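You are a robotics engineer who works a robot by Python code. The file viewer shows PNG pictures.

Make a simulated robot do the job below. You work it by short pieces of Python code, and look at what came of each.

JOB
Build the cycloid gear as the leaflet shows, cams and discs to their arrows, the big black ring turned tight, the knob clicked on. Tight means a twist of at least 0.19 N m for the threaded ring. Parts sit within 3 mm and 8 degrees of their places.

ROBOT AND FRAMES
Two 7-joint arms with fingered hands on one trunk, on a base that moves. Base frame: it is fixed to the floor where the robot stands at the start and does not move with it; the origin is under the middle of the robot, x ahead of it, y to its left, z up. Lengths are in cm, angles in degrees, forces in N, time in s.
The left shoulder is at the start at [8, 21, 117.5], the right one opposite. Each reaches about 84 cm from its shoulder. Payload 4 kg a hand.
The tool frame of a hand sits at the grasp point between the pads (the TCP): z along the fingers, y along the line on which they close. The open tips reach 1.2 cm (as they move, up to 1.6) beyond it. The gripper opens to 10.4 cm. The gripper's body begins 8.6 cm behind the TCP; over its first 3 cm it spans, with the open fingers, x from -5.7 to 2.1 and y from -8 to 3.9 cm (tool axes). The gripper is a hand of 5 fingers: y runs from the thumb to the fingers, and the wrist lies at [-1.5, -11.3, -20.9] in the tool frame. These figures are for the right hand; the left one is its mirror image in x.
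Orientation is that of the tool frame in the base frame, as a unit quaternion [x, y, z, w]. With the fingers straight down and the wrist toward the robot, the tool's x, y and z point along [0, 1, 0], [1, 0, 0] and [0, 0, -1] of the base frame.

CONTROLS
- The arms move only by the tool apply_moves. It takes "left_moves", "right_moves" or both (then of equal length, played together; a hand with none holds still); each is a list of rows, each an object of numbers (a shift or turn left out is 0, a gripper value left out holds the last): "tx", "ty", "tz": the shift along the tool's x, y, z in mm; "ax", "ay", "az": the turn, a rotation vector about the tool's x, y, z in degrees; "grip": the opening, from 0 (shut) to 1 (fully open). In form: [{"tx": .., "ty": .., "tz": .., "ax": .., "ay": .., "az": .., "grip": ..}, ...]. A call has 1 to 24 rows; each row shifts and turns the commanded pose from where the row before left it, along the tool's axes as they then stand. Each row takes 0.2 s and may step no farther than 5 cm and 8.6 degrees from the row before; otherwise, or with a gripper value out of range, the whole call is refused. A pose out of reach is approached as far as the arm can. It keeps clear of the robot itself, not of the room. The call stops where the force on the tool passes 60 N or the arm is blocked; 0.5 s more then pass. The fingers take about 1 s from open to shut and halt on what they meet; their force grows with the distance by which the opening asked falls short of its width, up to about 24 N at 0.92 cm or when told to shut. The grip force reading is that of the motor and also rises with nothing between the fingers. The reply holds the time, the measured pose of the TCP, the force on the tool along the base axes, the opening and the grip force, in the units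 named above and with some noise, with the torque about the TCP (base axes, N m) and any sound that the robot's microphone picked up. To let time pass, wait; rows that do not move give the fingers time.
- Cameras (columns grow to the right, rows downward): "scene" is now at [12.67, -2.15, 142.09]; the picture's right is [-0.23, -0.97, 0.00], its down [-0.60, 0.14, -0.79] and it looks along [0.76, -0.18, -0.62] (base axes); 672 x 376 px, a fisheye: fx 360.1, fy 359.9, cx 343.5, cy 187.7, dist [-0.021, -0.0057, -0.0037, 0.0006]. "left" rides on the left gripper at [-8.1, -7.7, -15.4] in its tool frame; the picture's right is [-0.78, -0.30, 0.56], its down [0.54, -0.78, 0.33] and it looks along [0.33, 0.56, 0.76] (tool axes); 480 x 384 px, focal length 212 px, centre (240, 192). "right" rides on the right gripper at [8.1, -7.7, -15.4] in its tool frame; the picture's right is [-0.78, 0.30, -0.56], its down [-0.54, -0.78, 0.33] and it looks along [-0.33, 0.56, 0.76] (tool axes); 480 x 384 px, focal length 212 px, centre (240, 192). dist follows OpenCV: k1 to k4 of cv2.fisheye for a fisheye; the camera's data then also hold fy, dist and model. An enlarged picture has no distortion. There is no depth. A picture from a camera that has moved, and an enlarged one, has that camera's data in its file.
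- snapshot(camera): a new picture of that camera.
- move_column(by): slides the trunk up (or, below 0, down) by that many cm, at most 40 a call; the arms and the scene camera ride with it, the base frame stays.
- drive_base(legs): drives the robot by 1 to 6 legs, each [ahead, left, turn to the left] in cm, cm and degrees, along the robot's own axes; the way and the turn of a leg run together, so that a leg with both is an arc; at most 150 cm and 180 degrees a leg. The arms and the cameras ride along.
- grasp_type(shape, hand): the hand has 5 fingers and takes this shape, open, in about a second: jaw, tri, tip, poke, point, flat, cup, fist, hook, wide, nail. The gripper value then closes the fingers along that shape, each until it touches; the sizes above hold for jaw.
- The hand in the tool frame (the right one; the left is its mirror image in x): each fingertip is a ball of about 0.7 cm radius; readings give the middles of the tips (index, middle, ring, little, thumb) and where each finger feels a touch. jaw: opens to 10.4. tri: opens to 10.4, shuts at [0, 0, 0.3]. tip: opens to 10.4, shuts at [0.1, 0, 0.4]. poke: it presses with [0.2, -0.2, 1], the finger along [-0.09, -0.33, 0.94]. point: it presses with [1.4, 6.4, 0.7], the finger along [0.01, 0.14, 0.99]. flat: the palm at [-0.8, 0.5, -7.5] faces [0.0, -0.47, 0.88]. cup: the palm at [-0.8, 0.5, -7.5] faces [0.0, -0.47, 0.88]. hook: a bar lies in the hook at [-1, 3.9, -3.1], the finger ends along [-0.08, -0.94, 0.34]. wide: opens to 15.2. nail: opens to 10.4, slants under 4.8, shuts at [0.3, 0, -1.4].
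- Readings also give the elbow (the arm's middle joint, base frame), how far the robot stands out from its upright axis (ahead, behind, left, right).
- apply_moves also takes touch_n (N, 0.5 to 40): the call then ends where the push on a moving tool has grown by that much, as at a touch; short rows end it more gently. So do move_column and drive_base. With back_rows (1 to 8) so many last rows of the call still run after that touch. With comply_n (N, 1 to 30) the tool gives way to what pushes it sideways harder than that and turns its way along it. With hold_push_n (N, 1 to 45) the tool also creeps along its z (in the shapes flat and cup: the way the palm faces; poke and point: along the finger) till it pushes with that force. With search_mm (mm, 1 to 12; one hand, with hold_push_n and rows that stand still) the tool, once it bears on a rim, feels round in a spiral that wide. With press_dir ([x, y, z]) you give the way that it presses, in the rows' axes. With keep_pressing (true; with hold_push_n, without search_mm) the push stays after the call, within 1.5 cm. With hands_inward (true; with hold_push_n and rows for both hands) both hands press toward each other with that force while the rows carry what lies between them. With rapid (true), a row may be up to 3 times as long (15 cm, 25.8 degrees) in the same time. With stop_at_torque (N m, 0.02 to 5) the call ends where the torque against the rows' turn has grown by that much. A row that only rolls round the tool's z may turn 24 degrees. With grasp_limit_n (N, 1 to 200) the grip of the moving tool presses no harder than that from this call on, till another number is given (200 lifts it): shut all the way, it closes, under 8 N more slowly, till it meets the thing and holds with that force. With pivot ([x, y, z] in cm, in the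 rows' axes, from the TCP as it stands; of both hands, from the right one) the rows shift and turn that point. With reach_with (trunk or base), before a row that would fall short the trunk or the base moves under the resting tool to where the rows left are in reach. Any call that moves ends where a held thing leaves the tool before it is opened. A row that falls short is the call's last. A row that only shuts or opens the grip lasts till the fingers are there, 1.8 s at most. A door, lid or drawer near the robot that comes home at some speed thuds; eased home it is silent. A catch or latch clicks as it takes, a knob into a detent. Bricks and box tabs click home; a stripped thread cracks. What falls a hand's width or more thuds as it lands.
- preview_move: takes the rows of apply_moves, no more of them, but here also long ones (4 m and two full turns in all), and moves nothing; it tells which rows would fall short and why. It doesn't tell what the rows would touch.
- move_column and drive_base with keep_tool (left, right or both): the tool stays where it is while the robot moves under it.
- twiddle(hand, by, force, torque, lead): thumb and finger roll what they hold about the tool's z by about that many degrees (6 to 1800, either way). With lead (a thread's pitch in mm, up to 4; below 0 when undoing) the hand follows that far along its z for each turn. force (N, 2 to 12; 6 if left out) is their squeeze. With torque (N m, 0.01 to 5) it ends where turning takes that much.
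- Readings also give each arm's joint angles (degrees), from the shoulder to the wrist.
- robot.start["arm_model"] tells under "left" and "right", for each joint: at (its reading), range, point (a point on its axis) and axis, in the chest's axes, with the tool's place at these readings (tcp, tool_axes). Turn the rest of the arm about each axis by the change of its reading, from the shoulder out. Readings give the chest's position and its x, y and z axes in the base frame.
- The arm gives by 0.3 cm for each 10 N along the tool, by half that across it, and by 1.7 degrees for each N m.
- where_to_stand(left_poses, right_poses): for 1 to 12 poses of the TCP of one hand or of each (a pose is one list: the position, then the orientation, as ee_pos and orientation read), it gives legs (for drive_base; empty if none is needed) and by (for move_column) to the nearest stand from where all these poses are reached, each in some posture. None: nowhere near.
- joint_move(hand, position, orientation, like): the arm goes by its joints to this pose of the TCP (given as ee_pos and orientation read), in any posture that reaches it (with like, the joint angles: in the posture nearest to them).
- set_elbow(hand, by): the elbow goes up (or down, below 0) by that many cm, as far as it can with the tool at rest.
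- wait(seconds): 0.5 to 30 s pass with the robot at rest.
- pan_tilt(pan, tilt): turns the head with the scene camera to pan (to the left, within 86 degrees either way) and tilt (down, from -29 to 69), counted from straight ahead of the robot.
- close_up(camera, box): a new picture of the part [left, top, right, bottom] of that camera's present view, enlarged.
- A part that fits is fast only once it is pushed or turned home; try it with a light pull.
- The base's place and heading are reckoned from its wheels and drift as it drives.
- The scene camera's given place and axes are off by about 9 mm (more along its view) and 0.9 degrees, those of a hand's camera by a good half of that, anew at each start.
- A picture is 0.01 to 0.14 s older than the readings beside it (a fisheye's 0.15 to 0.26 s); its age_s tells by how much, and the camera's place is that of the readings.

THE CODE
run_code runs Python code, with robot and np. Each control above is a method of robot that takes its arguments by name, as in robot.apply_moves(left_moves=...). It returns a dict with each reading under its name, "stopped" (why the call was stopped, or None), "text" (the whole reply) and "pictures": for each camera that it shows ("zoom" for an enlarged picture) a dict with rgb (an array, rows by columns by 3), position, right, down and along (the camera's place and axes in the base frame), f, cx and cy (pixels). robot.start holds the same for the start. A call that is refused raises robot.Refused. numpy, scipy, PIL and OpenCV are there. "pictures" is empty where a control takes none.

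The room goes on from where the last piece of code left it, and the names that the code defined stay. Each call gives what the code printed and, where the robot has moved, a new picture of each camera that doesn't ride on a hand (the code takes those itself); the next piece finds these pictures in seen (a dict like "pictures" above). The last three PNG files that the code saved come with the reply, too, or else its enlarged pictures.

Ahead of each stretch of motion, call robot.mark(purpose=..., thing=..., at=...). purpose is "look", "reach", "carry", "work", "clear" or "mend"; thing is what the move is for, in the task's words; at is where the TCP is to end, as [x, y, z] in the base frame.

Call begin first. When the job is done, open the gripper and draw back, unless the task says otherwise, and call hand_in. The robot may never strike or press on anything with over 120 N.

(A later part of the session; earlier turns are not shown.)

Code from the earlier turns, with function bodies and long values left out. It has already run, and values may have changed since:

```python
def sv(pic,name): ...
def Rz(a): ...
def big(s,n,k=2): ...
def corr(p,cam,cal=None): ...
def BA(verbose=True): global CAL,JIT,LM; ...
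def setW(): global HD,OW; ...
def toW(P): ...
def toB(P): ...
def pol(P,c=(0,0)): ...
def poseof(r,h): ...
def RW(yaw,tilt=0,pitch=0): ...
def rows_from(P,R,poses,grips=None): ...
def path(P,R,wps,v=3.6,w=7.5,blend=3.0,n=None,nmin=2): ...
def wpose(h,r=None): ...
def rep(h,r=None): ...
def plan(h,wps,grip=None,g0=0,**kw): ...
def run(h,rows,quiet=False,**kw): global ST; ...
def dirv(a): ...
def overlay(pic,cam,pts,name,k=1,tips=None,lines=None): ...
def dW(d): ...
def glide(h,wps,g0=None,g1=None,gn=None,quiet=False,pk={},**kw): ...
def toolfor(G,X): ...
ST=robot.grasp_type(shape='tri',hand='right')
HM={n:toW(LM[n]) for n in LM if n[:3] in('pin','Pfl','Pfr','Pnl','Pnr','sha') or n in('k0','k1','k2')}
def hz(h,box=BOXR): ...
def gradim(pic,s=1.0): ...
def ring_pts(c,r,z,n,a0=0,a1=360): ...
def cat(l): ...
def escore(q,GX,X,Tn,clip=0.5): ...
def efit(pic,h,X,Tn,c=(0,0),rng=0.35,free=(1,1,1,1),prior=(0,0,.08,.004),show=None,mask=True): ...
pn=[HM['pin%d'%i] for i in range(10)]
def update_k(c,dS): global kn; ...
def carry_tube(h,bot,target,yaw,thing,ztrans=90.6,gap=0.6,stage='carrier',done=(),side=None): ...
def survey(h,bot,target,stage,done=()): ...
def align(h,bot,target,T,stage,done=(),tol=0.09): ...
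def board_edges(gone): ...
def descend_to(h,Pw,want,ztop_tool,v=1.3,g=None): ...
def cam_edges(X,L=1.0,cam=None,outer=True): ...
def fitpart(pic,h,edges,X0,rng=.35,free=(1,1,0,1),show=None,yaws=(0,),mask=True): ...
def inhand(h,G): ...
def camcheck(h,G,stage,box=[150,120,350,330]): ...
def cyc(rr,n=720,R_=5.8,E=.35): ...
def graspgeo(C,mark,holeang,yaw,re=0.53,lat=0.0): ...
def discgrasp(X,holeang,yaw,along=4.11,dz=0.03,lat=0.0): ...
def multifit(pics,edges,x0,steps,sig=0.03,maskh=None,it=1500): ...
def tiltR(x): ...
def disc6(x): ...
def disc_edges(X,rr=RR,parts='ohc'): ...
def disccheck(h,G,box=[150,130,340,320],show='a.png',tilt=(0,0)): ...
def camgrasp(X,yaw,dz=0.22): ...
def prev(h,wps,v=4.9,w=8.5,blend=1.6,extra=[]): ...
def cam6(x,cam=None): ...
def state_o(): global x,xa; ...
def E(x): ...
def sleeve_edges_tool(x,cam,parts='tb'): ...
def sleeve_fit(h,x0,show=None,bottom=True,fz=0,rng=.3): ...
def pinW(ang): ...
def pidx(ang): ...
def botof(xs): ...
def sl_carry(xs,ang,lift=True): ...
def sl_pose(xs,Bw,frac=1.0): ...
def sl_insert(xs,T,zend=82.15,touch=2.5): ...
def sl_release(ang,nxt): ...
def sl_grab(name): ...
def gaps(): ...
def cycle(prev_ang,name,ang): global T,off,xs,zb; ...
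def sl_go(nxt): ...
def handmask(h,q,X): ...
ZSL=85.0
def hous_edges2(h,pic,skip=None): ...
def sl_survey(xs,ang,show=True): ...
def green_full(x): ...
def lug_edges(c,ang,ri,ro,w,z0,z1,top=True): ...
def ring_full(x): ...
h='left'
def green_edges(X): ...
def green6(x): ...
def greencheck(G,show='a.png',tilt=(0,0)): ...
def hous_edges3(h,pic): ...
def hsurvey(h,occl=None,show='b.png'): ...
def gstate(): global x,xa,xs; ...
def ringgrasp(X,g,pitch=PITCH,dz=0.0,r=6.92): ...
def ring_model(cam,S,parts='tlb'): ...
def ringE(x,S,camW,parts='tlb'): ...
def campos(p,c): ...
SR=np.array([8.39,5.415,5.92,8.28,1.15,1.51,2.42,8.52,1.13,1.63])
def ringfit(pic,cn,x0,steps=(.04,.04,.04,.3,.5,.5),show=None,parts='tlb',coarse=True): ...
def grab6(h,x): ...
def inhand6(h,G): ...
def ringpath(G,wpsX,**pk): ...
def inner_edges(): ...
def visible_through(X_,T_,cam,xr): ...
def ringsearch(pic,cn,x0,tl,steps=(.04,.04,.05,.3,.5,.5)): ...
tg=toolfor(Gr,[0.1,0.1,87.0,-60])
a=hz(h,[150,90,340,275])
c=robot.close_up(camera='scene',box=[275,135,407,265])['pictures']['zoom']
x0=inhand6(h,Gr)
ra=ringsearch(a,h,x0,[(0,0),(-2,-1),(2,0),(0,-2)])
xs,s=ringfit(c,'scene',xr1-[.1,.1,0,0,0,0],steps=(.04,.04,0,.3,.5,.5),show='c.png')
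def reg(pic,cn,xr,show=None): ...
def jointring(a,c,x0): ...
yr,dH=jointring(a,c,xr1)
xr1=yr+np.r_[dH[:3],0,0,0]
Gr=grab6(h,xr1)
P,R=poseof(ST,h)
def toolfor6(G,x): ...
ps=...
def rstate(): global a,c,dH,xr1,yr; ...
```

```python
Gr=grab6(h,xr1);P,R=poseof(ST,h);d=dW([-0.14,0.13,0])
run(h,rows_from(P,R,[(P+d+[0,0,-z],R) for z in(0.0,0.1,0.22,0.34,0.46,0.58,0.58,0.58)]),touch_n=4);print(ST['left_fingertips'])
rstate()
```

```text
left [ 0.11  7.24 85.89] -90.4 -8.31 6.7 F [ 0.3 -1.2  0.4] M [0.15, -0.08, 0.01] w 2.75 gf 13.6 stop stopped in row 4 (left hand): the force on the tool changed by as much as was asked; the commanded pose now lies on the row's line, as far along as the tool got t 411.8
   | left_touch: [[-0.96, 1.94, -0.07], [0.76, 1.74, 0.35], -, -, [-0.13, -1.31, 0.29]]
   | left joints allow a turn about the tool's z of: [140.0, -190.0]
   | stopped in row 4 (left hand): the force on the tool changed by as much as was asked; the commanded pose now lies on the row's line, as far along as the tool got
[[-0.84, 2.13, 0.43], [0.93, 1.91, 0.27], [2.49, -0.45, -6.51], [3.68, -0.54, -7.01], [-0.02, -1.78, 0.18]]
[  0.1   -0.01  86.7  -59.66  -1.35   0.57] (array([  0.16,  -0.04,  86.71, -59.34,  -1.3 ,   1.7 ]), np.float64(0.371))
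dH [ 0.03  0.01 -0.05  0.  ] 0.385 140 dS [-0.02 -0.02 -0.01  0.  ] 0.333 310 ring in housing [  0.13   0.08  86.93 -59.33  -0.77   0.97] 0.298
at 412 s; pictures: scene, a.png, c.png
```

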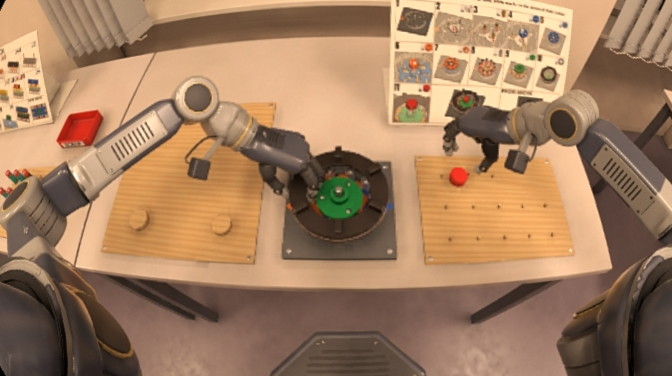

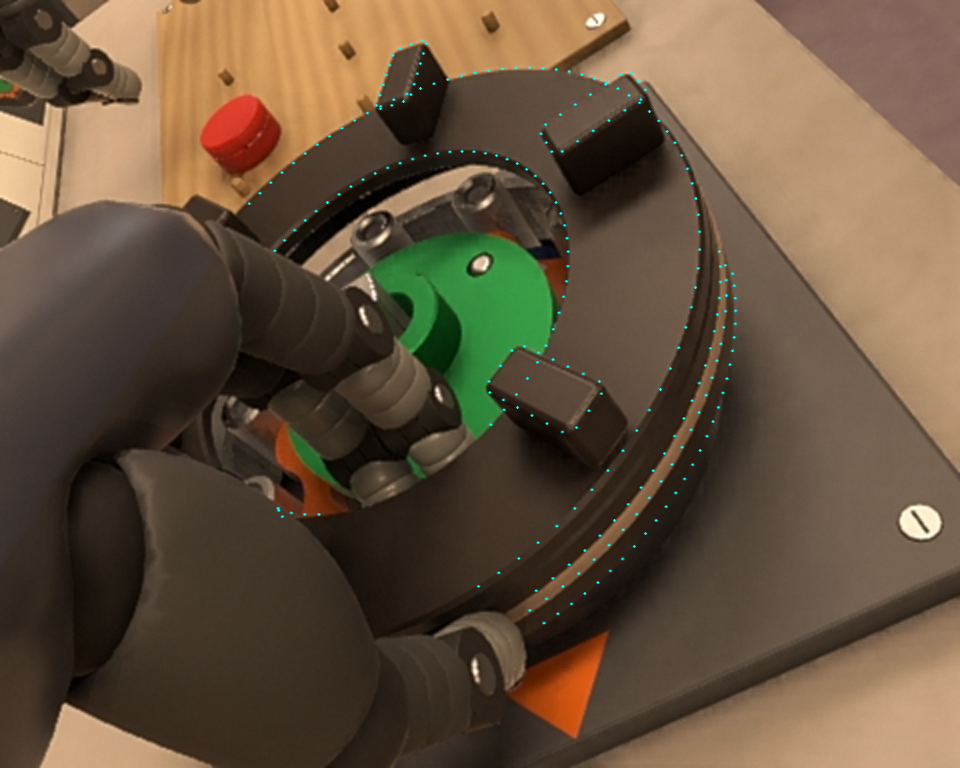

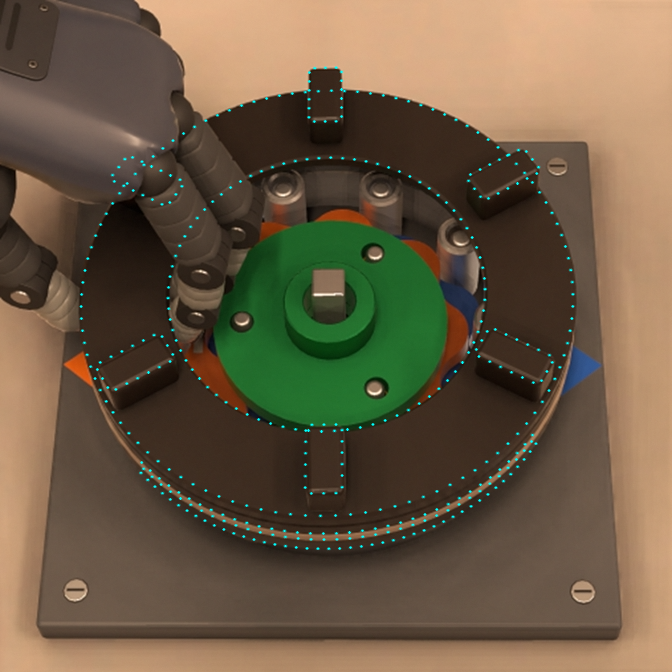

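```python
a2=hz(h,[195,110,275,170]);cw=campos(a2,h);Rr=tiltR(xr1)@Rz(xr1[3]);cl=(cw-xr1[:3])@Rr;a0=np.degrees(np.arctan2(cl[1],cl[0]))+180
def E(y):
    Xe,Te=ring_pts((0,0),y[0],-y[1],40,a0-22,a0+22);return Xe@Rr.T+xr1[:3],Te@Rr.T
G=gradim(a2,1.5);q=corr(a2,h)
print([(round(r,2),round(escore(q,G,*E([r,2.42])).mean(),2)) for r in np.arange(7.0,8.4,.1)])
overlay(a2,h,None,'a.png',2,None,[toB(E([r,2.42])[0]) for r in(7.5,7.8)]+[toB(E([5.415,z])[0]) for z in(0,.5)])
big(a2,'b.png')
```

```text
[(np.float64(7.0), np.float64(0.06)), (np.float64(7.1), np.float64(0.08)), (np.float64(7.2), np.float64(0.07)), (np.float64(7.3), np.float64(0.12)), (np.float64(7.4), np.float64(0.28)), (np.float64(7.5), np.float64(0.3)), (np.float64(7.6), np.float64(0.16)), (np.float64(7.7), np.float64(0.04)), (np.float64(7.8), np.float64(0.04)), (np.float64(7.9), np.float64(0.03)), (np.float64(8.0), np.float64(0.03)), (np.float64(8.1), np.float64(0.05)), (np.float64(8.2), np.float64(0.08)), (np.float64(8.3), np.float64(0.1)), (np.float64(8.4), np.float64(0.16))]
at 412 s; pictures: a.png, b.png
```

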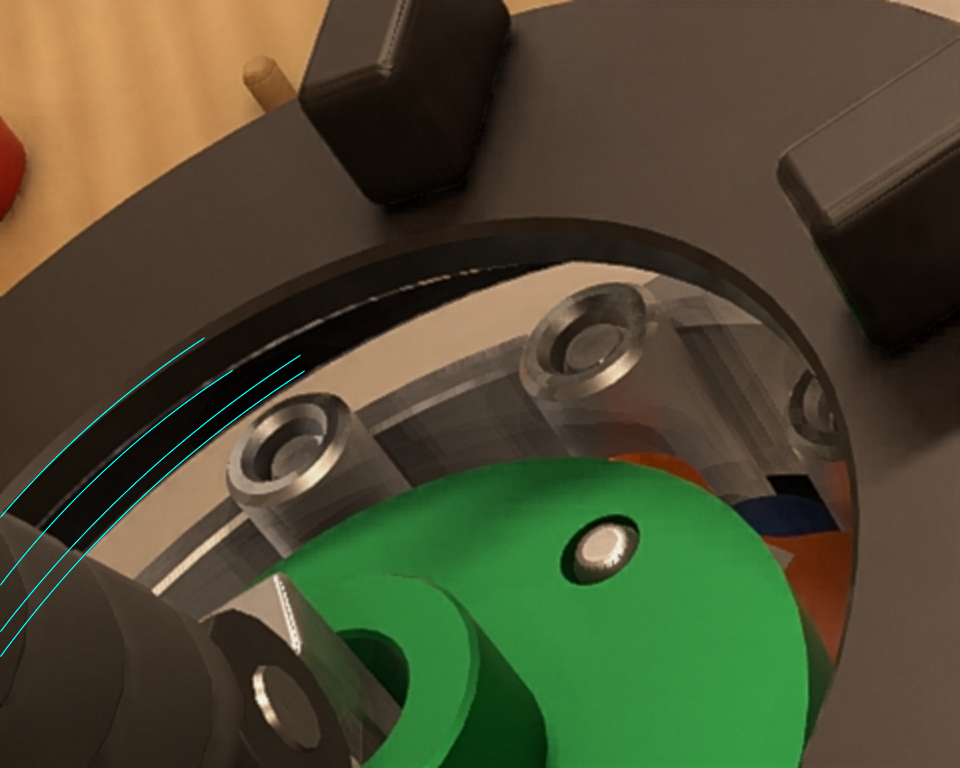

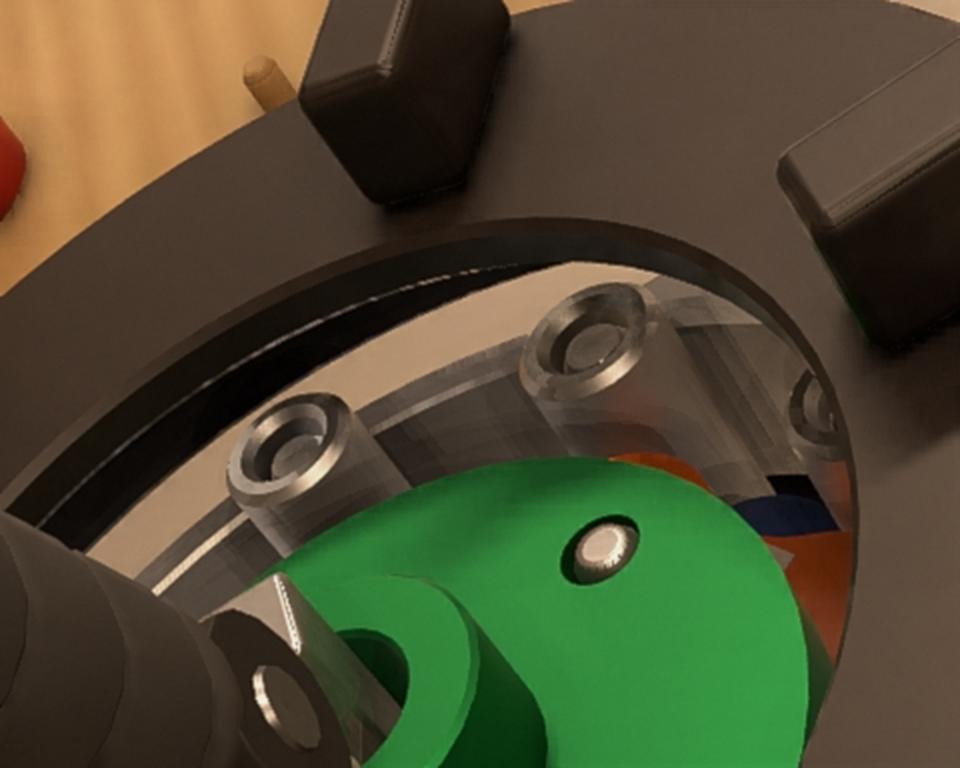

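```python
xr1=np.array([0.16,0.02,86.80,-59.33,-1.05,1.35]);Gr=grab6(h,xr1);P,R=poseof(ST,h)
seq=[(0.08,-0.15,86.78,0.0,0.8),(0.03,-0.32,86.68,1.2,0.3),(0.03,-0.36,86.55,2.4,0.1),(0.03,-0.36,86.43,3.5,0.0),(0.03,-0.25,86.41,3.6,0),(0.03,-0.16,86.41,3.6,0)]
ps=[toolfor6(Gr,[u,v,z,-59.3,tx_,ty_]) for u,v,z,tx_,ty_ in seq]
run(h,rows_from(P,R,ps)+[dict(),dict()],touch_n=6);print(ST['left_fingertips'])
rstate()
```

```text
left [-0.01  7.09 85.99] -90.76 -6.95 1.66 F [-0.9 -0.4 -1.9] M [0.09, -0.05, 0.02] w 2.78 gf 13.7 stop None t 413.5
   | left_mean force: [-0.14, -0.99, -1.21]
   | left_touch: [[-0.92, 1.95, -0.11], [0.82, 1.71, 0.1], -, -, [-0.2, -1.31, 0.24]]
   | right_mean force: [0.04, 0.18, 0.03]
   | left joints allow a turn about the tool's z of: [140.0, -190.0]
[[-0.81, 2.28, 0.37], [0.93, 1.91, 0.27], [2.49, -0.45, -6.51], [3.68, -0.54, -7.01], [-0.13, -1.84, 0.2]]
[ -0.01  -0.18  86.26 -59.54   3.98  -0.12] (array([  0.03,  -0.18,  86.28, -59.07,   3.61,  -0.33]), np.float64(0.372))
dH [ 0.1   0.03 -0.03  0.  ] 0.348 146 dS [ 0.01 -0.04 -0.03 -0.  ] 0.327 288 ring in housing [ -0.06  -0.09  86.47 -58.95   4.07  -0.82] 0.299
at 414 s; pictures: scene, a.png, c.png
```

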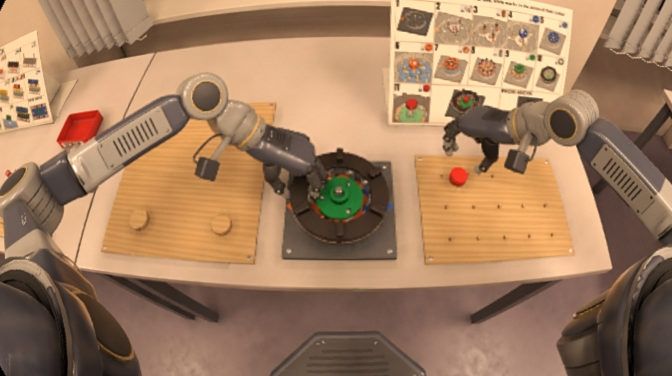

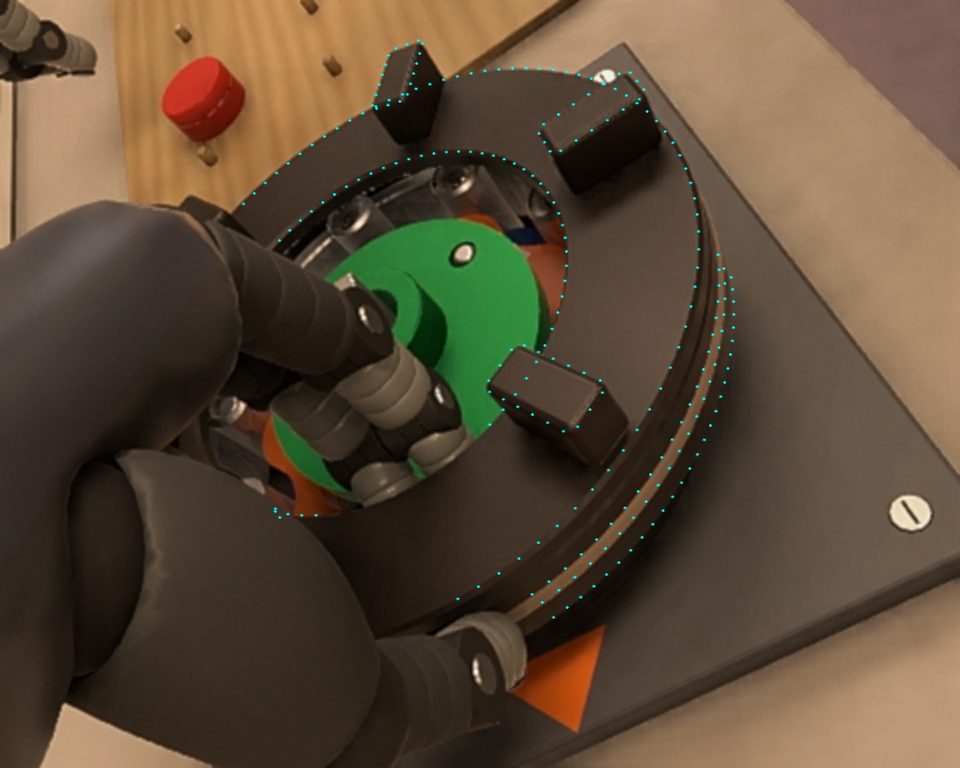

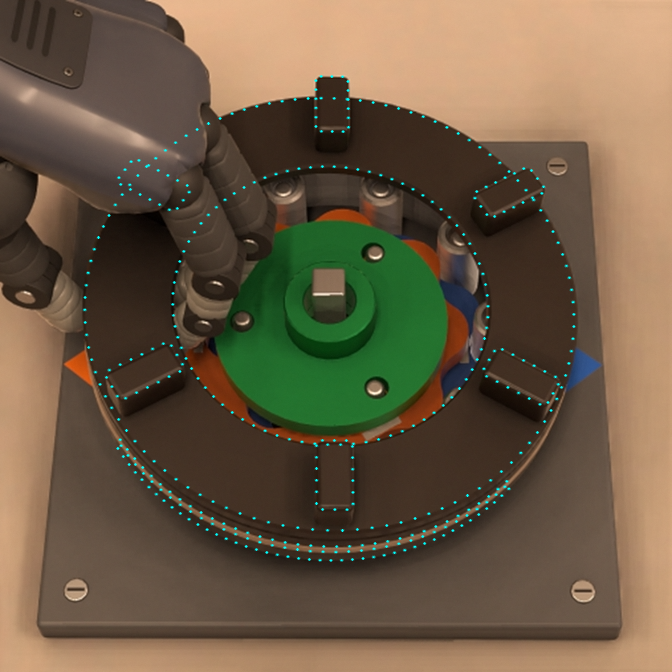

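```python
P,R=poseof(ST,h)
robot.mark(purpose='clear',thing='black ring',at=list(P+[0,0,4]))
run(h,[dict(grip=g) for g in(0.26,0.295,0.33,0.365,0.40,0.41)]+[dict()]);print(ST['left_fingertips'])
a=hz(h,[150,90,340,275]);c=robot.close_up(camera='scene',box=[275,135,407,265])['pictures']['zoom']
res=sorted((ringfit(a,h,[0,0,z,-59.2,tx_,0],(.04,.04,.05,.3,.5,.5)) for z,tx_ in((85.7,0),(86.0,0),(86.25,0),(86.1,2.5))),key=lambda r:-r[1]);print(res[:2]);xr1=res[0][0]
yr,dH=jointring(a,c,xr1)
efit(a,h,*ringE(xr1,SR,campos(a,h)),rng=0,free=(0,0,0,0),show='a.png');efit(c,'scene',*ringE(yr,SR,campos(c,'scene')),rng=0,free=(0,0,0,0),show='c.png')
```

```text
left [-0.    7.27 85.97] -90.76 -6.95 1.66 F [ 0.6 -0.3  0.2] M [-0.02, -0.01, 0.04] w 4.29 gf 0.1 stop None t 415.8
   | left_mean force: [-0.04, -0.52, 0.39]
   | right_mean force: [0.12, 0.14, -0.13]
   | left joints allow a turn about the tool's z of: [140.0, -190.0]
[[-0.76, 2.77, 0.43], [0.82, 2.78, 0.41], [2.51, -0.72, -5.59], [3.63, -0.93, -6.19], [0.01, -2.94, 0.29]]
[(array([  0.11,   0.01,  85.78, -60.07,  -0.29,   0.74]), np.float64(0.373)), (array([  0.11,   0.01,  85.77, -60.08,  -0.34,   0.77]), np.float64(0.373))]
dH [ 0.12  0.04 -0.08 -0.  ] 0.379 121 dS [-0.02 -0.05 -0.02 -0.  ] 0.325 270 ring in housing [  0.     0.04  86.   -59.97   0.15   0.14] 0.296
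at 416 s; pictures: scene, a.png, c.png
```

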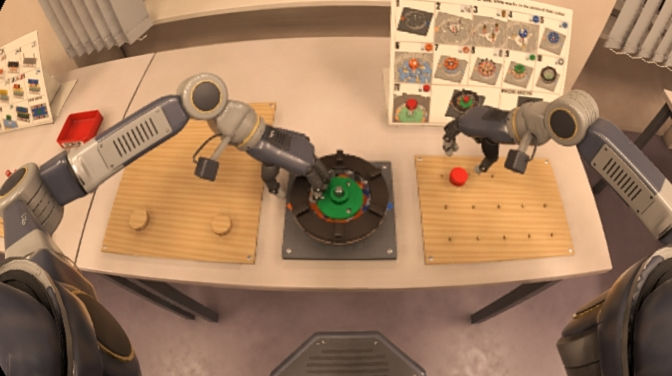

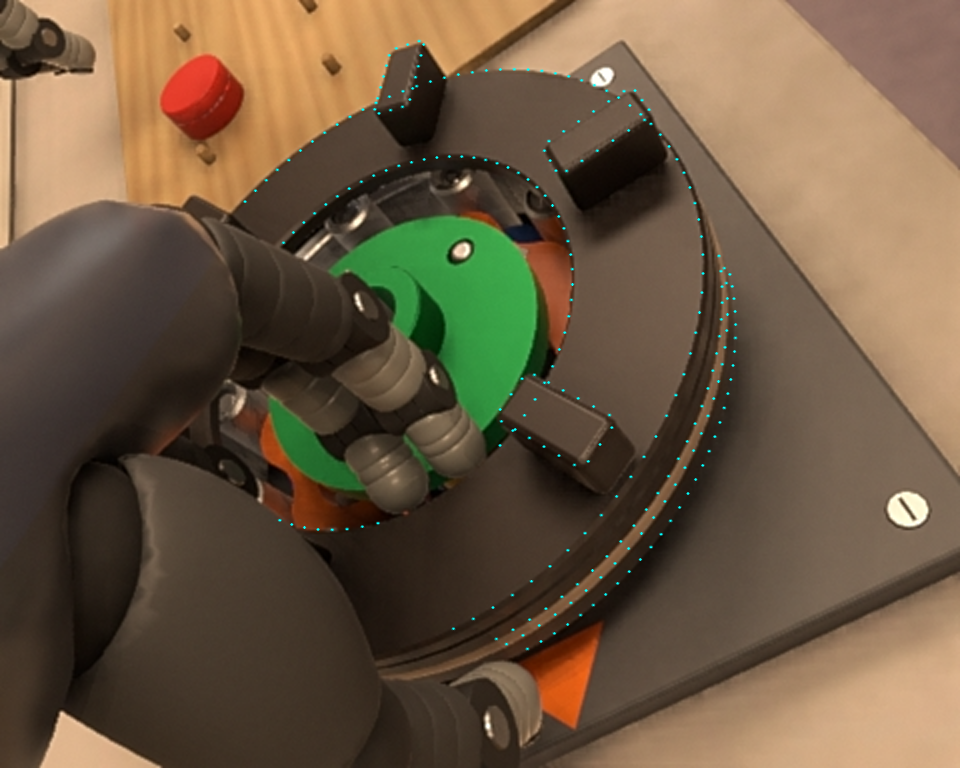

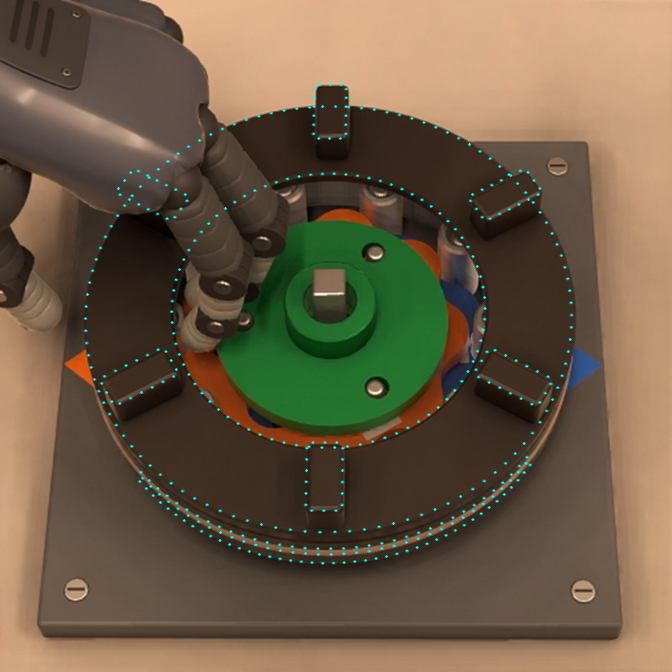

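```python
P,R=poseof(ST,h)
hov=(toB([0,0,90.0]+0.3*dirv(78.5+90)),RW(78.5))
wps=[(P+[0,0,4.2],R),(toB([0,3.5,90.4]),RW(-45)),(toB([0,1,90.3]),RW(30)),hov]
rows=plan(h,wps,v=3.2,w=8.4,blend=1.5);print(len(rows),robot.preview_move(left_moves=rows[:24])['text'].split('\n')[0])
for n in(12,13,14,15):
    print(n,prev(h,wps+[(hov[0]-[0,0,3.8],hov[1])],extra=[dict(az=20)]*n))
```

```text
24 every row is in reach
12 (10, 'every row is in reach')
13 (10, 'every row is in reach')
14 (10, 'every row is in reach')
Traceback (most recent call last):
  File "code187", line 6, in <module>
    print(n,prev(h,wps+[(hov[0]-[0,0,3.8],hov[1])],extra=[dict(az=20)]*n))
            ~~~~^^^^^^^^^^^^^^^^^^^^^^^^^^^^^^^^^^^^^^^^^^^^^^^^^^^^^^^^^
  File "code125", line 9, in prev
    t=robot.preview_move(**{h+'_moves':rows_from(P,R,ps)+extra})['text'].split('\n')[0];return len(ps),t
      ~~~~~~~~~~~~~~~~~~^^^^^^^^^^^^^^^^^^^^^^^^^^^^^^^^^^^^^^^^
Refused: the rows must be a list of 1 to 24 entries
at 416 s; pictures: scene
```

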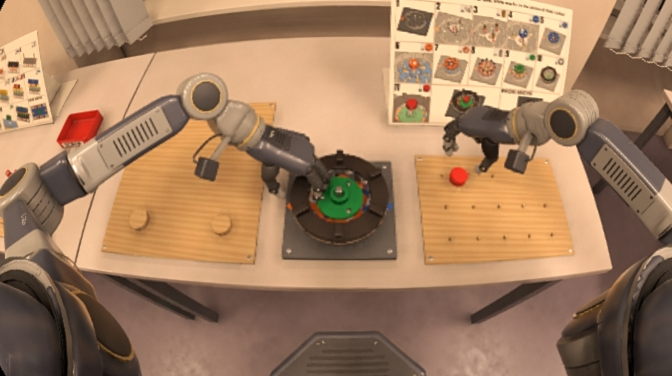

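```python
robot.mark(purpose='reach',thing='black ring',at=list(hov[0]-[0,0,3.8]))
P,R=poseof(ST,h);ps=path(P,R,wps,v=3.2,w=8.4,blend=1.5);print(np.array([toW(p[0]) for p in ps[:6]]))
glide(h,wps,0.41,1.0,gn=(6,-2),pk=dict(v=3.2,w=8.4,blend=1.5))
ST=robot.grasp_type(shape='wide',hand='left');rep(h);print(ST['left_fingertips'],ST['left_joint angles'])
a=hz(h,[110,80,370,340]);big(a,'a.png')
c=robot.close_up(camera='scene',box=[275,125,407,265])['pictures']['zoom'];sv(c,'c.png')
```

```text
[[-0.    7.27 87.21]
 [-0.    7.25 89.01]
 [-0.    6.92 89.79]
 [-0.    6.19 90.2 ]
 [-0.    5.38 90.29]
 [-0.    4.82 90.32]]
left [-0.41  0.07 89.98] 78.33 0.16 0.2 F [ 0.6 -0.4 -0.6] M [0.0, 0.0, -0.01] w 9.86 gf 0.0 stop None t 421.6
   | left joints allow a turn about the tool's z of: [110.0, -10.0]
left [-0.41  0.08 89.99] 78.33 0.16 0.2 F [-0.1  0.4  0.3] M [-0.02, 0.0, 0.02] w 14.98 gf 0.1 stop None t 422.5
[[-0.53, 8.26, -1.27], [1.09, 8.31, -1.32], [2.84, 7.65, -1.33], [4.71, 7.18, -3.14], [0.01, -8.3, -1.41]] [-8.6, 95.2, -109.8, 84.1, 89.6, -107.4, 167.6]
at 423 s; pictures: scene, a.png, c.png
```

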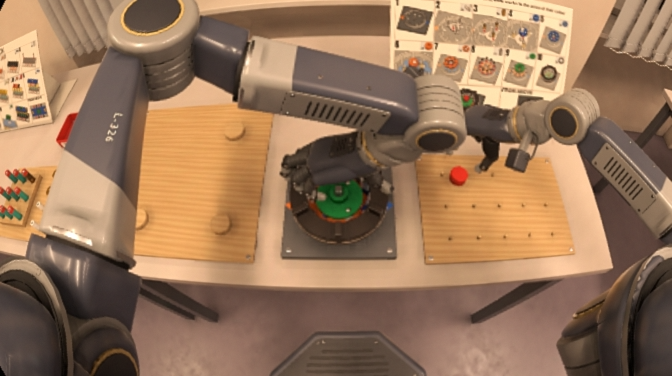

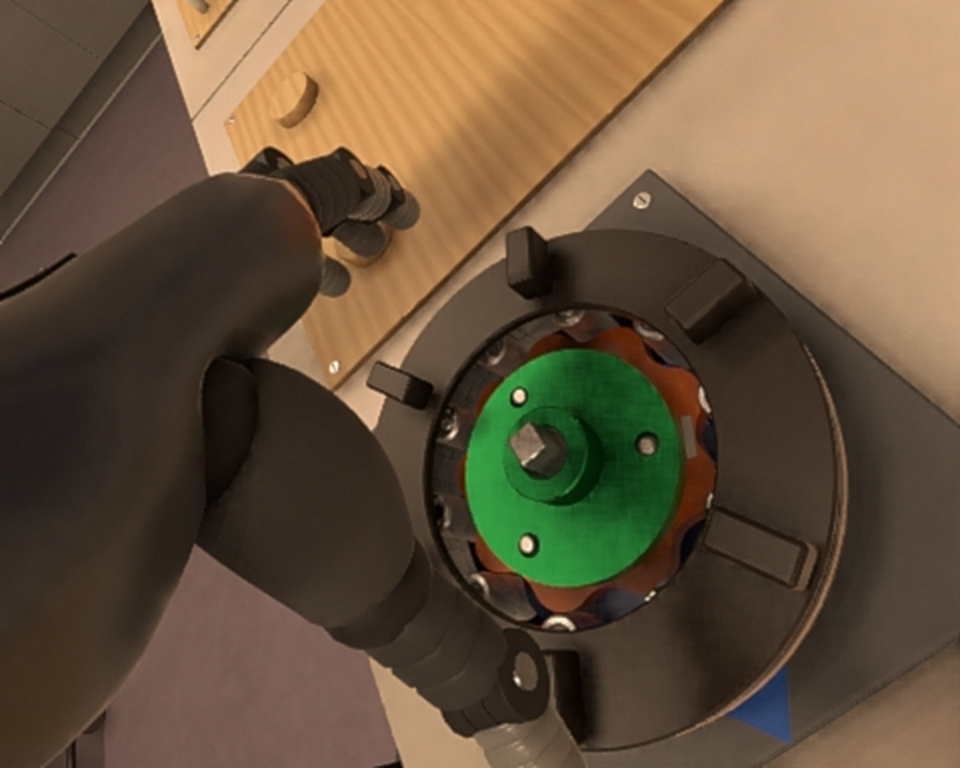

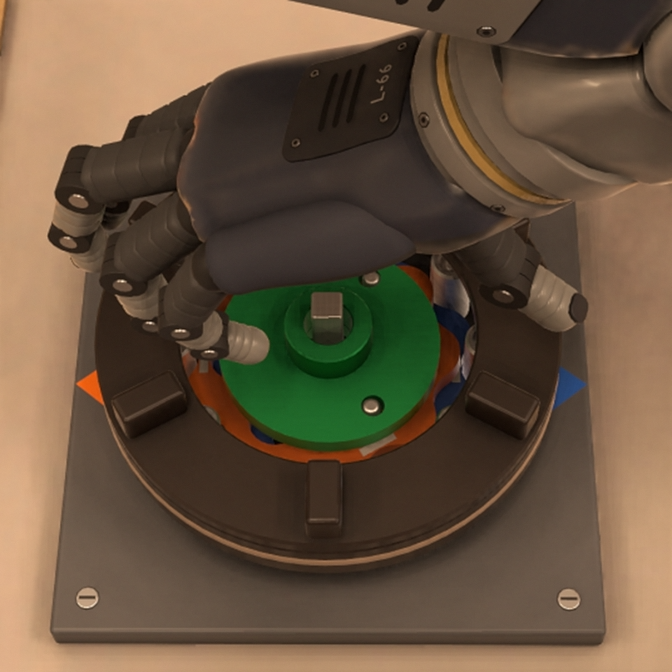

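```python
xr1,s=ringfit(a,h,[0,0,85.9,0,0,0],parts='tl');dH,s1,n1=reg(a,h,xr1);print(xr1,s,dH,s1,n1)
P,R=poseof(ST,h);Y0=78.5
tg=(toB(np.r_[xr1[:2],87.6]+0.27*dirv(Y0+90)),RW(Y0))
glide(h,[tg],1.0,0.835,pk=dict(v=0.8),touch_n=3);print(ST['left_fingertips'])
a=hz(h,[110,80,370,340]);xr1,s=ringfit(a,h,xr1,parts='tl',show='a.png');print(xr1,s)
def tipsrel(xr):
    P,R=poseof(ST,h)
    for i in range(5):
        B=toW(P+R@np.array(ST['left_fingertips'][i]))-xr[:3];print('  tip',i,pol(B),round(B[2],2))
tipsrel(xr1)
c=robot.close_up(camera='scene',box=[275,125,407,265])['pictures']['zoom'];sv(c,'c.png')
```

```text
[-0.02 -0.08 86.06  0.    0.39 -0.28] 0.365 [-0.06 -0.01  0.04 -0.  ] 0.409 196
left [-0.11  0.   87.62] 78.91 0.0 0.0 F [-0.1 -0.1 -0.4] M [-0.01, 0.01, -0.01] w 13.05 gf 2.9 stop None t 424.1
   | left joints allow a turn about the tool's z of: [120.0, -20.0]
[[-0.67, 6.99, -0.37], [1.11, 7.2, -0.27], [2.63, 7.14, -0.73], [4.28, 6.82, -2.68], [-0.07, -7.34, -0.65]]
[ 0.15 -0.1  86.14 -0.46 -0.02 -1.53] 0.338
  tip 0 (7.05, 75.7) 1.85
  tip 1 (7.38, 89.7) 1.75
  tip 2 (7.75, 100.9) 2.21
  tip 3 (8.24, 112.4) 4.16
  tip 4 (7.29, -102.7) 2.13
at 424 s; pictures: scene, a.png, c.png
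```

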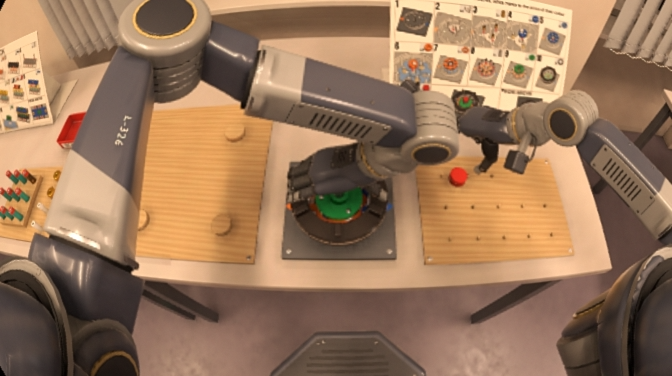

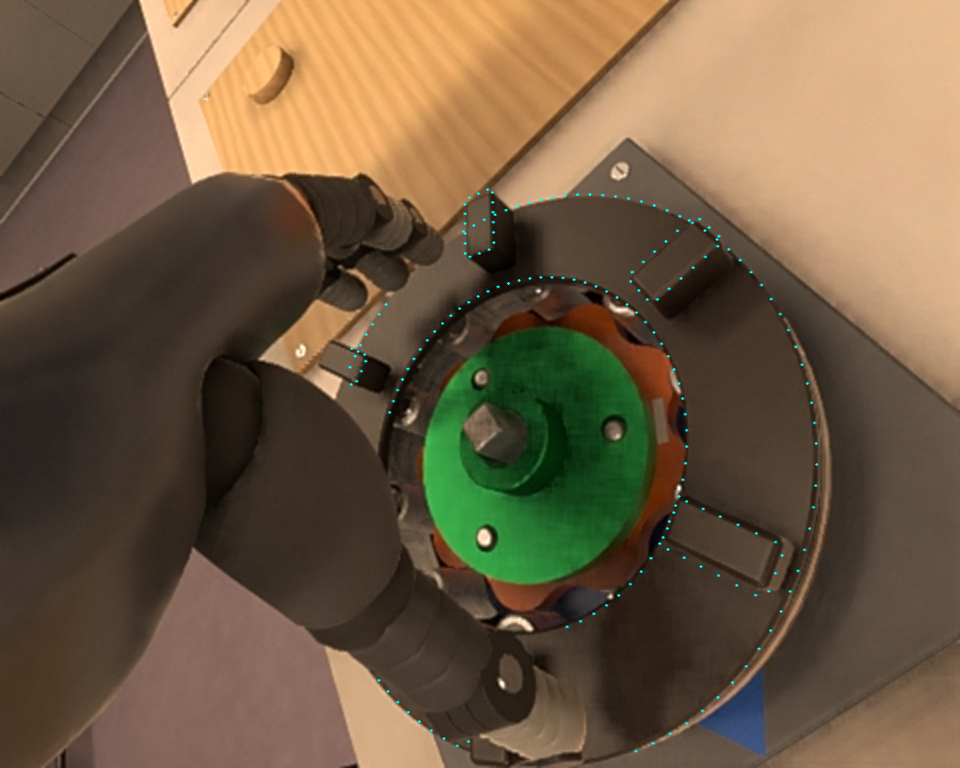

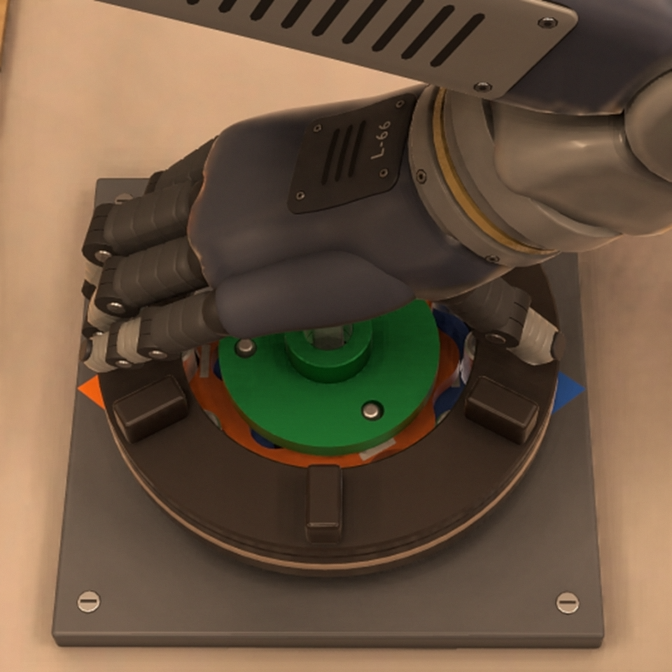

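```python
def scene_ring(yaw0,z0,show='c.png'):
    c=robot.close_up(camera='scene',box=[275,125,407,265])['pictures']['zoom'];cw=campos(c,'scene')
    Xs,Ts=cat([ring_pts(HM[k],.45,HM[k][2],24) for k in('Pnl','Pnr')]);dS,s2,n2=efit(c,'scene',Xs,Ts,rng=.2,free=(1,1,0,0))
    q=corr(c,'scene');G=gradim(c,1.5)
    _,yw,z=max((escore(q,G,*ringE(np.r_[dS[:2],z,yw,0,0],SR,cw,'l')).mean(),yw,z) for yw in yaw0+np.arange(-30,30,1.0) for z in(z0-.2,z0))
    y,s=multifit([(c,'scene')],lambda y:ringE(y,SR,cw,'tlb'),[dS[0],dS[1],z,yw,0,0],[0,.03,.05,.3,0,0],sig=.04)
    efit(c,'scene',*ringE(y,SR,cw),rng=0,free=(0,0,0,0),show=show);print('scene ring',y[:4],s,'dS',dS[:2],s2);return y
y0=scene_ring(0,85.95)
PW=-1.3
def turnpose(yaw,z,off=0.0,cen=np.array([0.0,-0.03])): return (toB(np.r_[cen,z]+off*dirv(yaw+90)),RW(yaw,0,PW))
YAW=78.9;ZTURN=86.52
glide(h,[turnpose(YAW-1.5,ZTURN)],pk=dict(v=0.5),touch_n=2.5,quiet=True);rep(h);YAW-=1.5
def turn(deg,step,torque=0.1,z1=None,off=0.0,still=0):
    global YAW,ZTURN
    P,R=poseof(ST,h);Y=wpose(h)[1];Y=YAW+(Y-YAW+180)%360-180;n=int(round(deg/step));z1=ZTURN if z1 is None else z1
    ps=[turnpose(Y-step*(k+1),ZTURN+(z1-ZTURN)*(k+1)/n,off) for k in range(n)];rows=rows_from(P,R,ps)+[dict()]*still
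    run(h,rows,stop_at_torque=torque);Y2=wpose(h)[1];YAW=Y-deg/2+(Y2-(Y-deg/2)+180)%360-180;ZTURN=z1;print('YAW',YAW)
robot.mark(purpose='work',thing='black ring',at=list(turnpose(0,86.3)[0]))
turn(72,3,0.12)
y1=scene_ring(YAW-14.7-60,y0[2])
a=hz(h,[110,80,370,340]);big(a,'a.png')
```

```text
scene ring [-0.02 -0.02 85.97  0.28] 0.211 dS [-0.02 -0.05] 0.292
left [-0.3  -0.2  86.56] 77.27 -0.03 0.83 F [-0.3  0.  -0.2] M [0.01, -0.05, 0.04] w 12.76 gf 0.1 stop None t 425.4
   | left joints allow a turn about the tool's z of: [120.0, -10.0]
left [-0.02  0.03 86.46] 5.22 0.54 1.5 F [ 0.8  0.3 -0.5] M [0.03, -0.02, 0.02] w 12.92 gf 0.1 stop None t 430.8
   | left_touch: [[-1.29, 6.62, -0.77], -, -, -, -]
   | left joints allow a turn about the tool's z of: [60.0, -80.0]
YAW 5.219999999999999
scene ring [ -0.1   -0.07  86.07 -68.9 ] 0.192 dS [-0.1  -0.01] 0.299
at 431 s; pictures: scene, c.png, a.png
```

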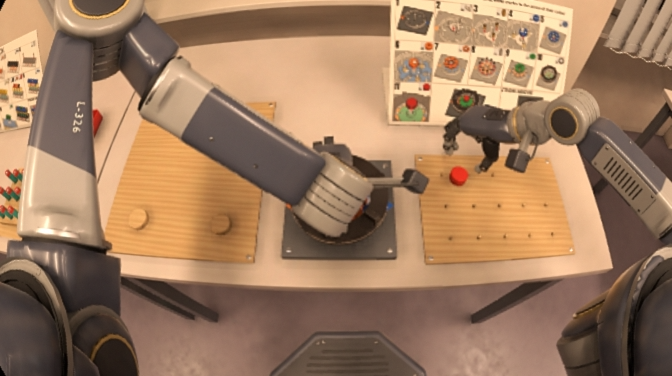

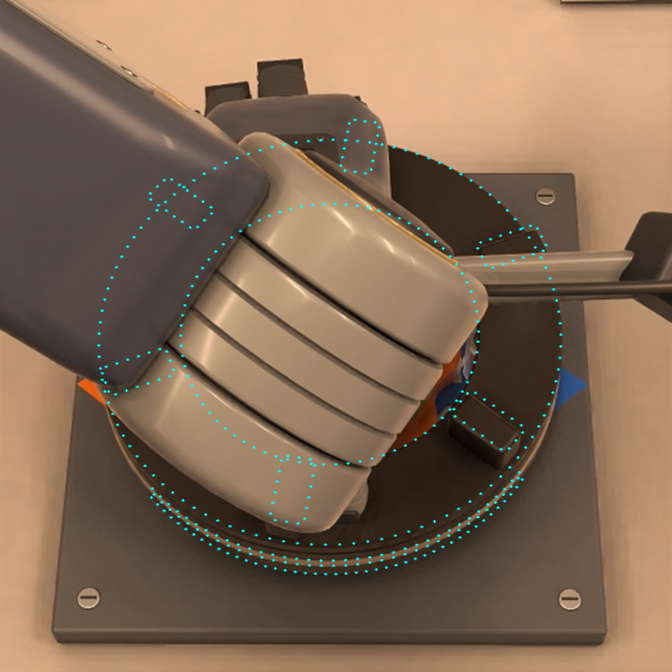

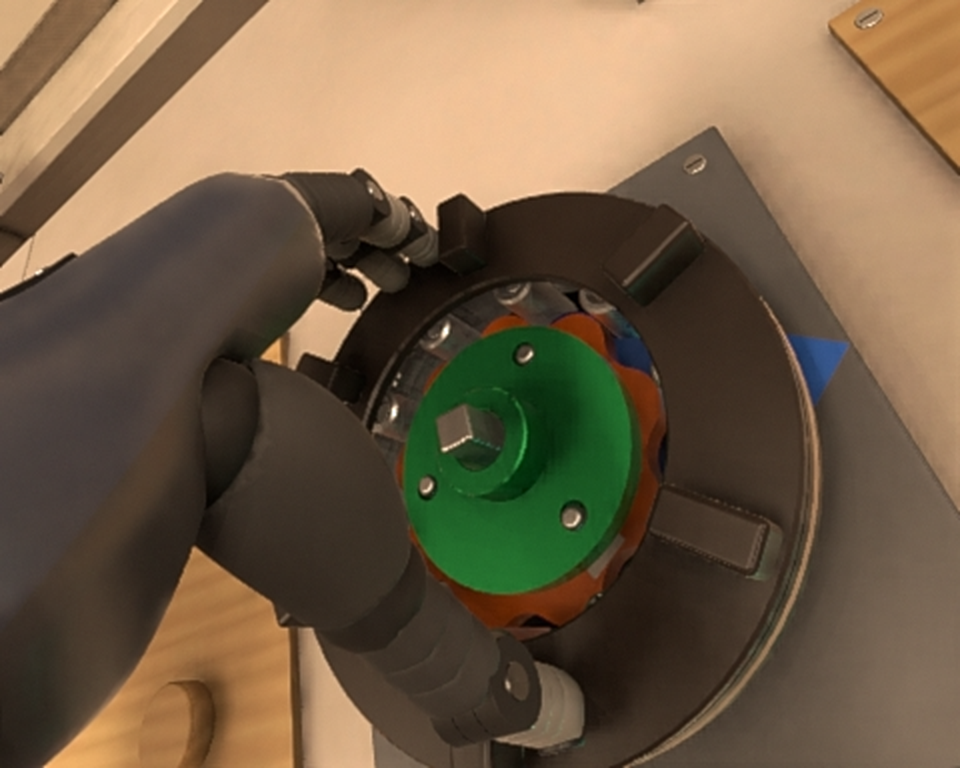

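```python
LOG=[]
def hand_ring(show='a.png'):
    a=hz(h,[120,95,370,335]);cw=campos(a,h);q=corr(a,h)
    dH,s1,n1=efit(a,h,*inner_edges(),rng=.3,free=(1,1,1,0),prior=(0,0,.1,0));G=gradim(a,1.6)
    _,yw,z=max((escore(q,G,*ringE(np.r_[dH[:2],z+dH[2],yw,0,0],SR,cw,'tl')).mean(),yw,z) for yw in YAW-14.5+np.arange(-12,12,1.0) for z in(85.5,85.75,86.0))
    y,s=multifit([(a,h)],lambda y:ringE(y,SR,cw,'tl'),[dH[0],dH[1],z+dH[2],yw,0,0],[.03,.03,.05,.3,.3,.3],sig=.04)
    y2,s2=multifit([(a,h)],lambda y:ringE(y,SR,cw,'tl'),[dH[0],dH[1],y[2],y[3],0,0],[0,0,.05,.3,0,0],sig=.04)
    efit(a,h,*ringE(y,SR,cw,'tl'),rng=0,free=(0,0,0,0),show=show)
    print('hand ring free',y-np.r_[dH[:3],0,0,0],s,'centred z',round(y2[2]-dH[2],2),s2,'dH',dH[:3],s1);LOG.append((y[3],y[2]-dH[2],y2[2]-dH[2]));return y
hand_ring()
turn(96,4,0.12)
hand_ring()
y1=scene_ring(YAW-14.7,85.9)
```

```text
hand ring free [-0.08 -0.04 86.01 -9.49 -0.27  0.62] 0.337 centred z 86.11 0.289 dH [-0.17  0.05 -0.09] 0.41
left [ 0.16 -0.1  86.62] -91.06 0.11 1.6 F [0.7 0.4 0.3] M [0.03, 0.04, 0.05] w 12.66 gf 0.1 stop None t 438.3
   | left_touch: [[-1.21, 6.74, -0.51], -, -, -, -]
   | left joints allow a turn about the tool's z of: [150.0, -120.0]
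YAW -91.06
hand ring free [   0.02    0.05   85.91 -105.53    0.23    0.91] 0.367 centred z 85.91 0.349 dH [-0.    0.01 -0.02] 0.435
scene ring [  -0.03    0.     85.86 -102.85] 0.233 dS [-0.03 -0.05] 0.287
at 438 s; pictures: scene, a.png, c.png
```

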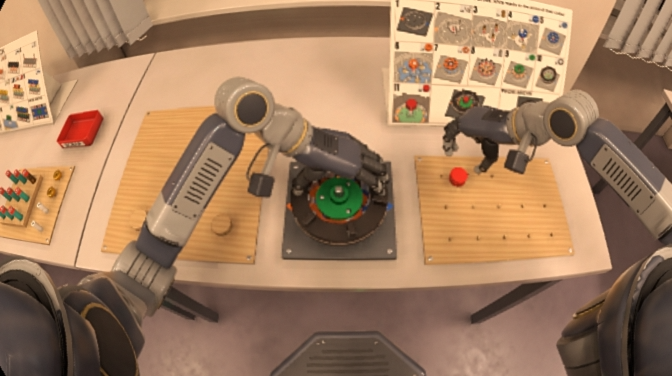

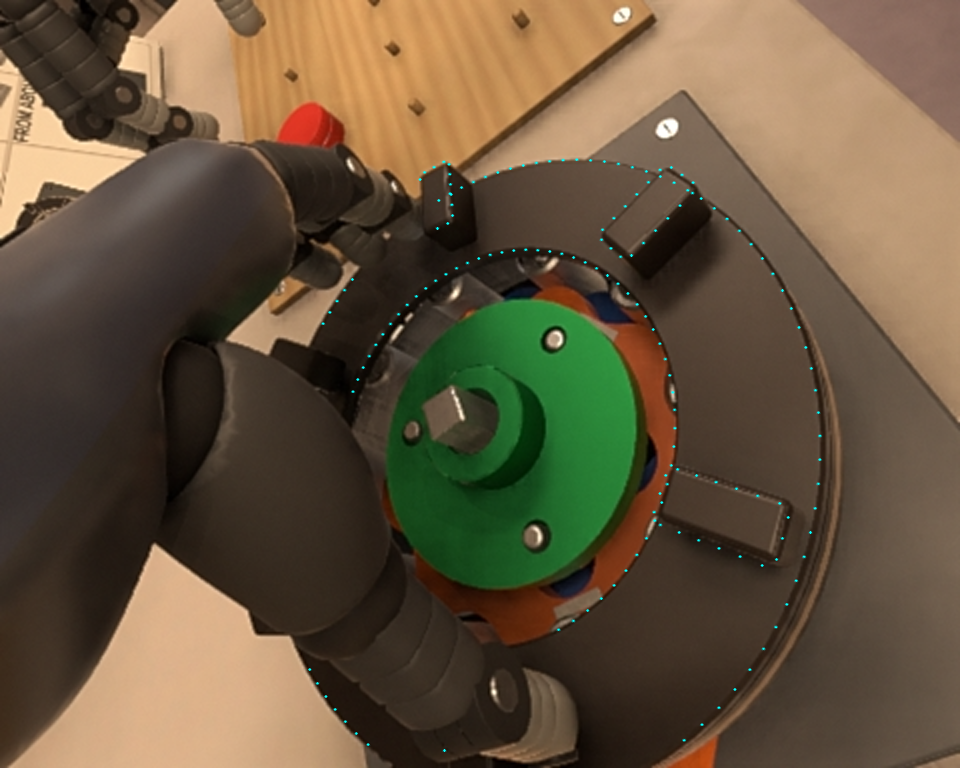

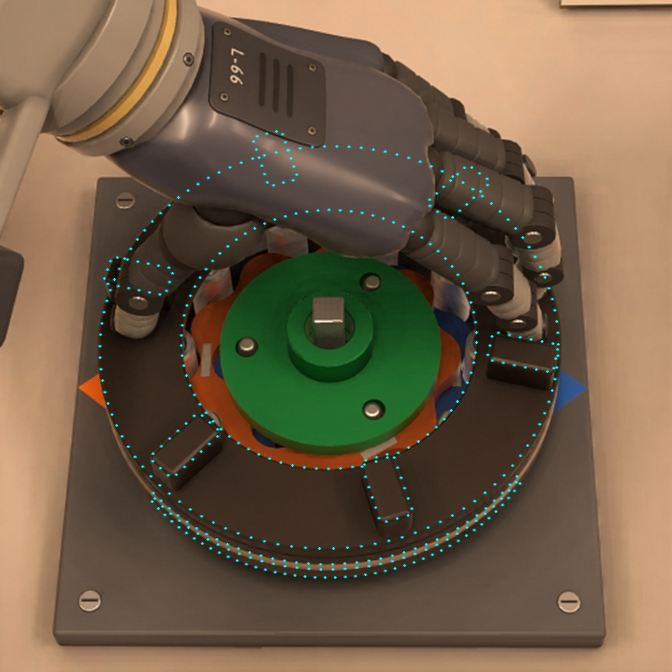

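```python
P,R=poseof(ST,h)
for tot in(108,116,124):
    ps=[turnpose(YAW-tot*(k+1)/16,86.4) for k in range(16)];print(tot,robot.preview_move(left_moves=rows_from(P,R,ps))['text'].split('\n')[0])
turn(92,4,0.10,z1=86.42)
hand_ring()
y1=scene_ring(YAW-14.7,85.8)
```

```text
108 every row is in reach
116 every row is in reach
124 every row is in reach
left [ 0.03 -0.02 86.33] 176.97 -0.18 1.42 F [-1.  -0.2  0.2] M [0.0, -0.02, 0.05] w 12.68 gf 0.0 stop None t 443.4
   | left_touch: [[-1.24, 6.68, -0.61], -, -, -, -]
   | left joints allow a turn about the tool's z of: [60.0, -200.0]
YAW -183.03000000000003
hand ring free [   0.01   -0.02   85.77 -197.78    0.9    -0.47] 0.388 centred z 85.84 0.372 dH [ 0.21  0.1  -0.06] 0.405
scene ring [   0.04   -0.02   85.78 -198.  ] 0.221 dS [ 0.04 -0.01] 0.313
at 443 s; pictures: scene, a.png, c.png
```

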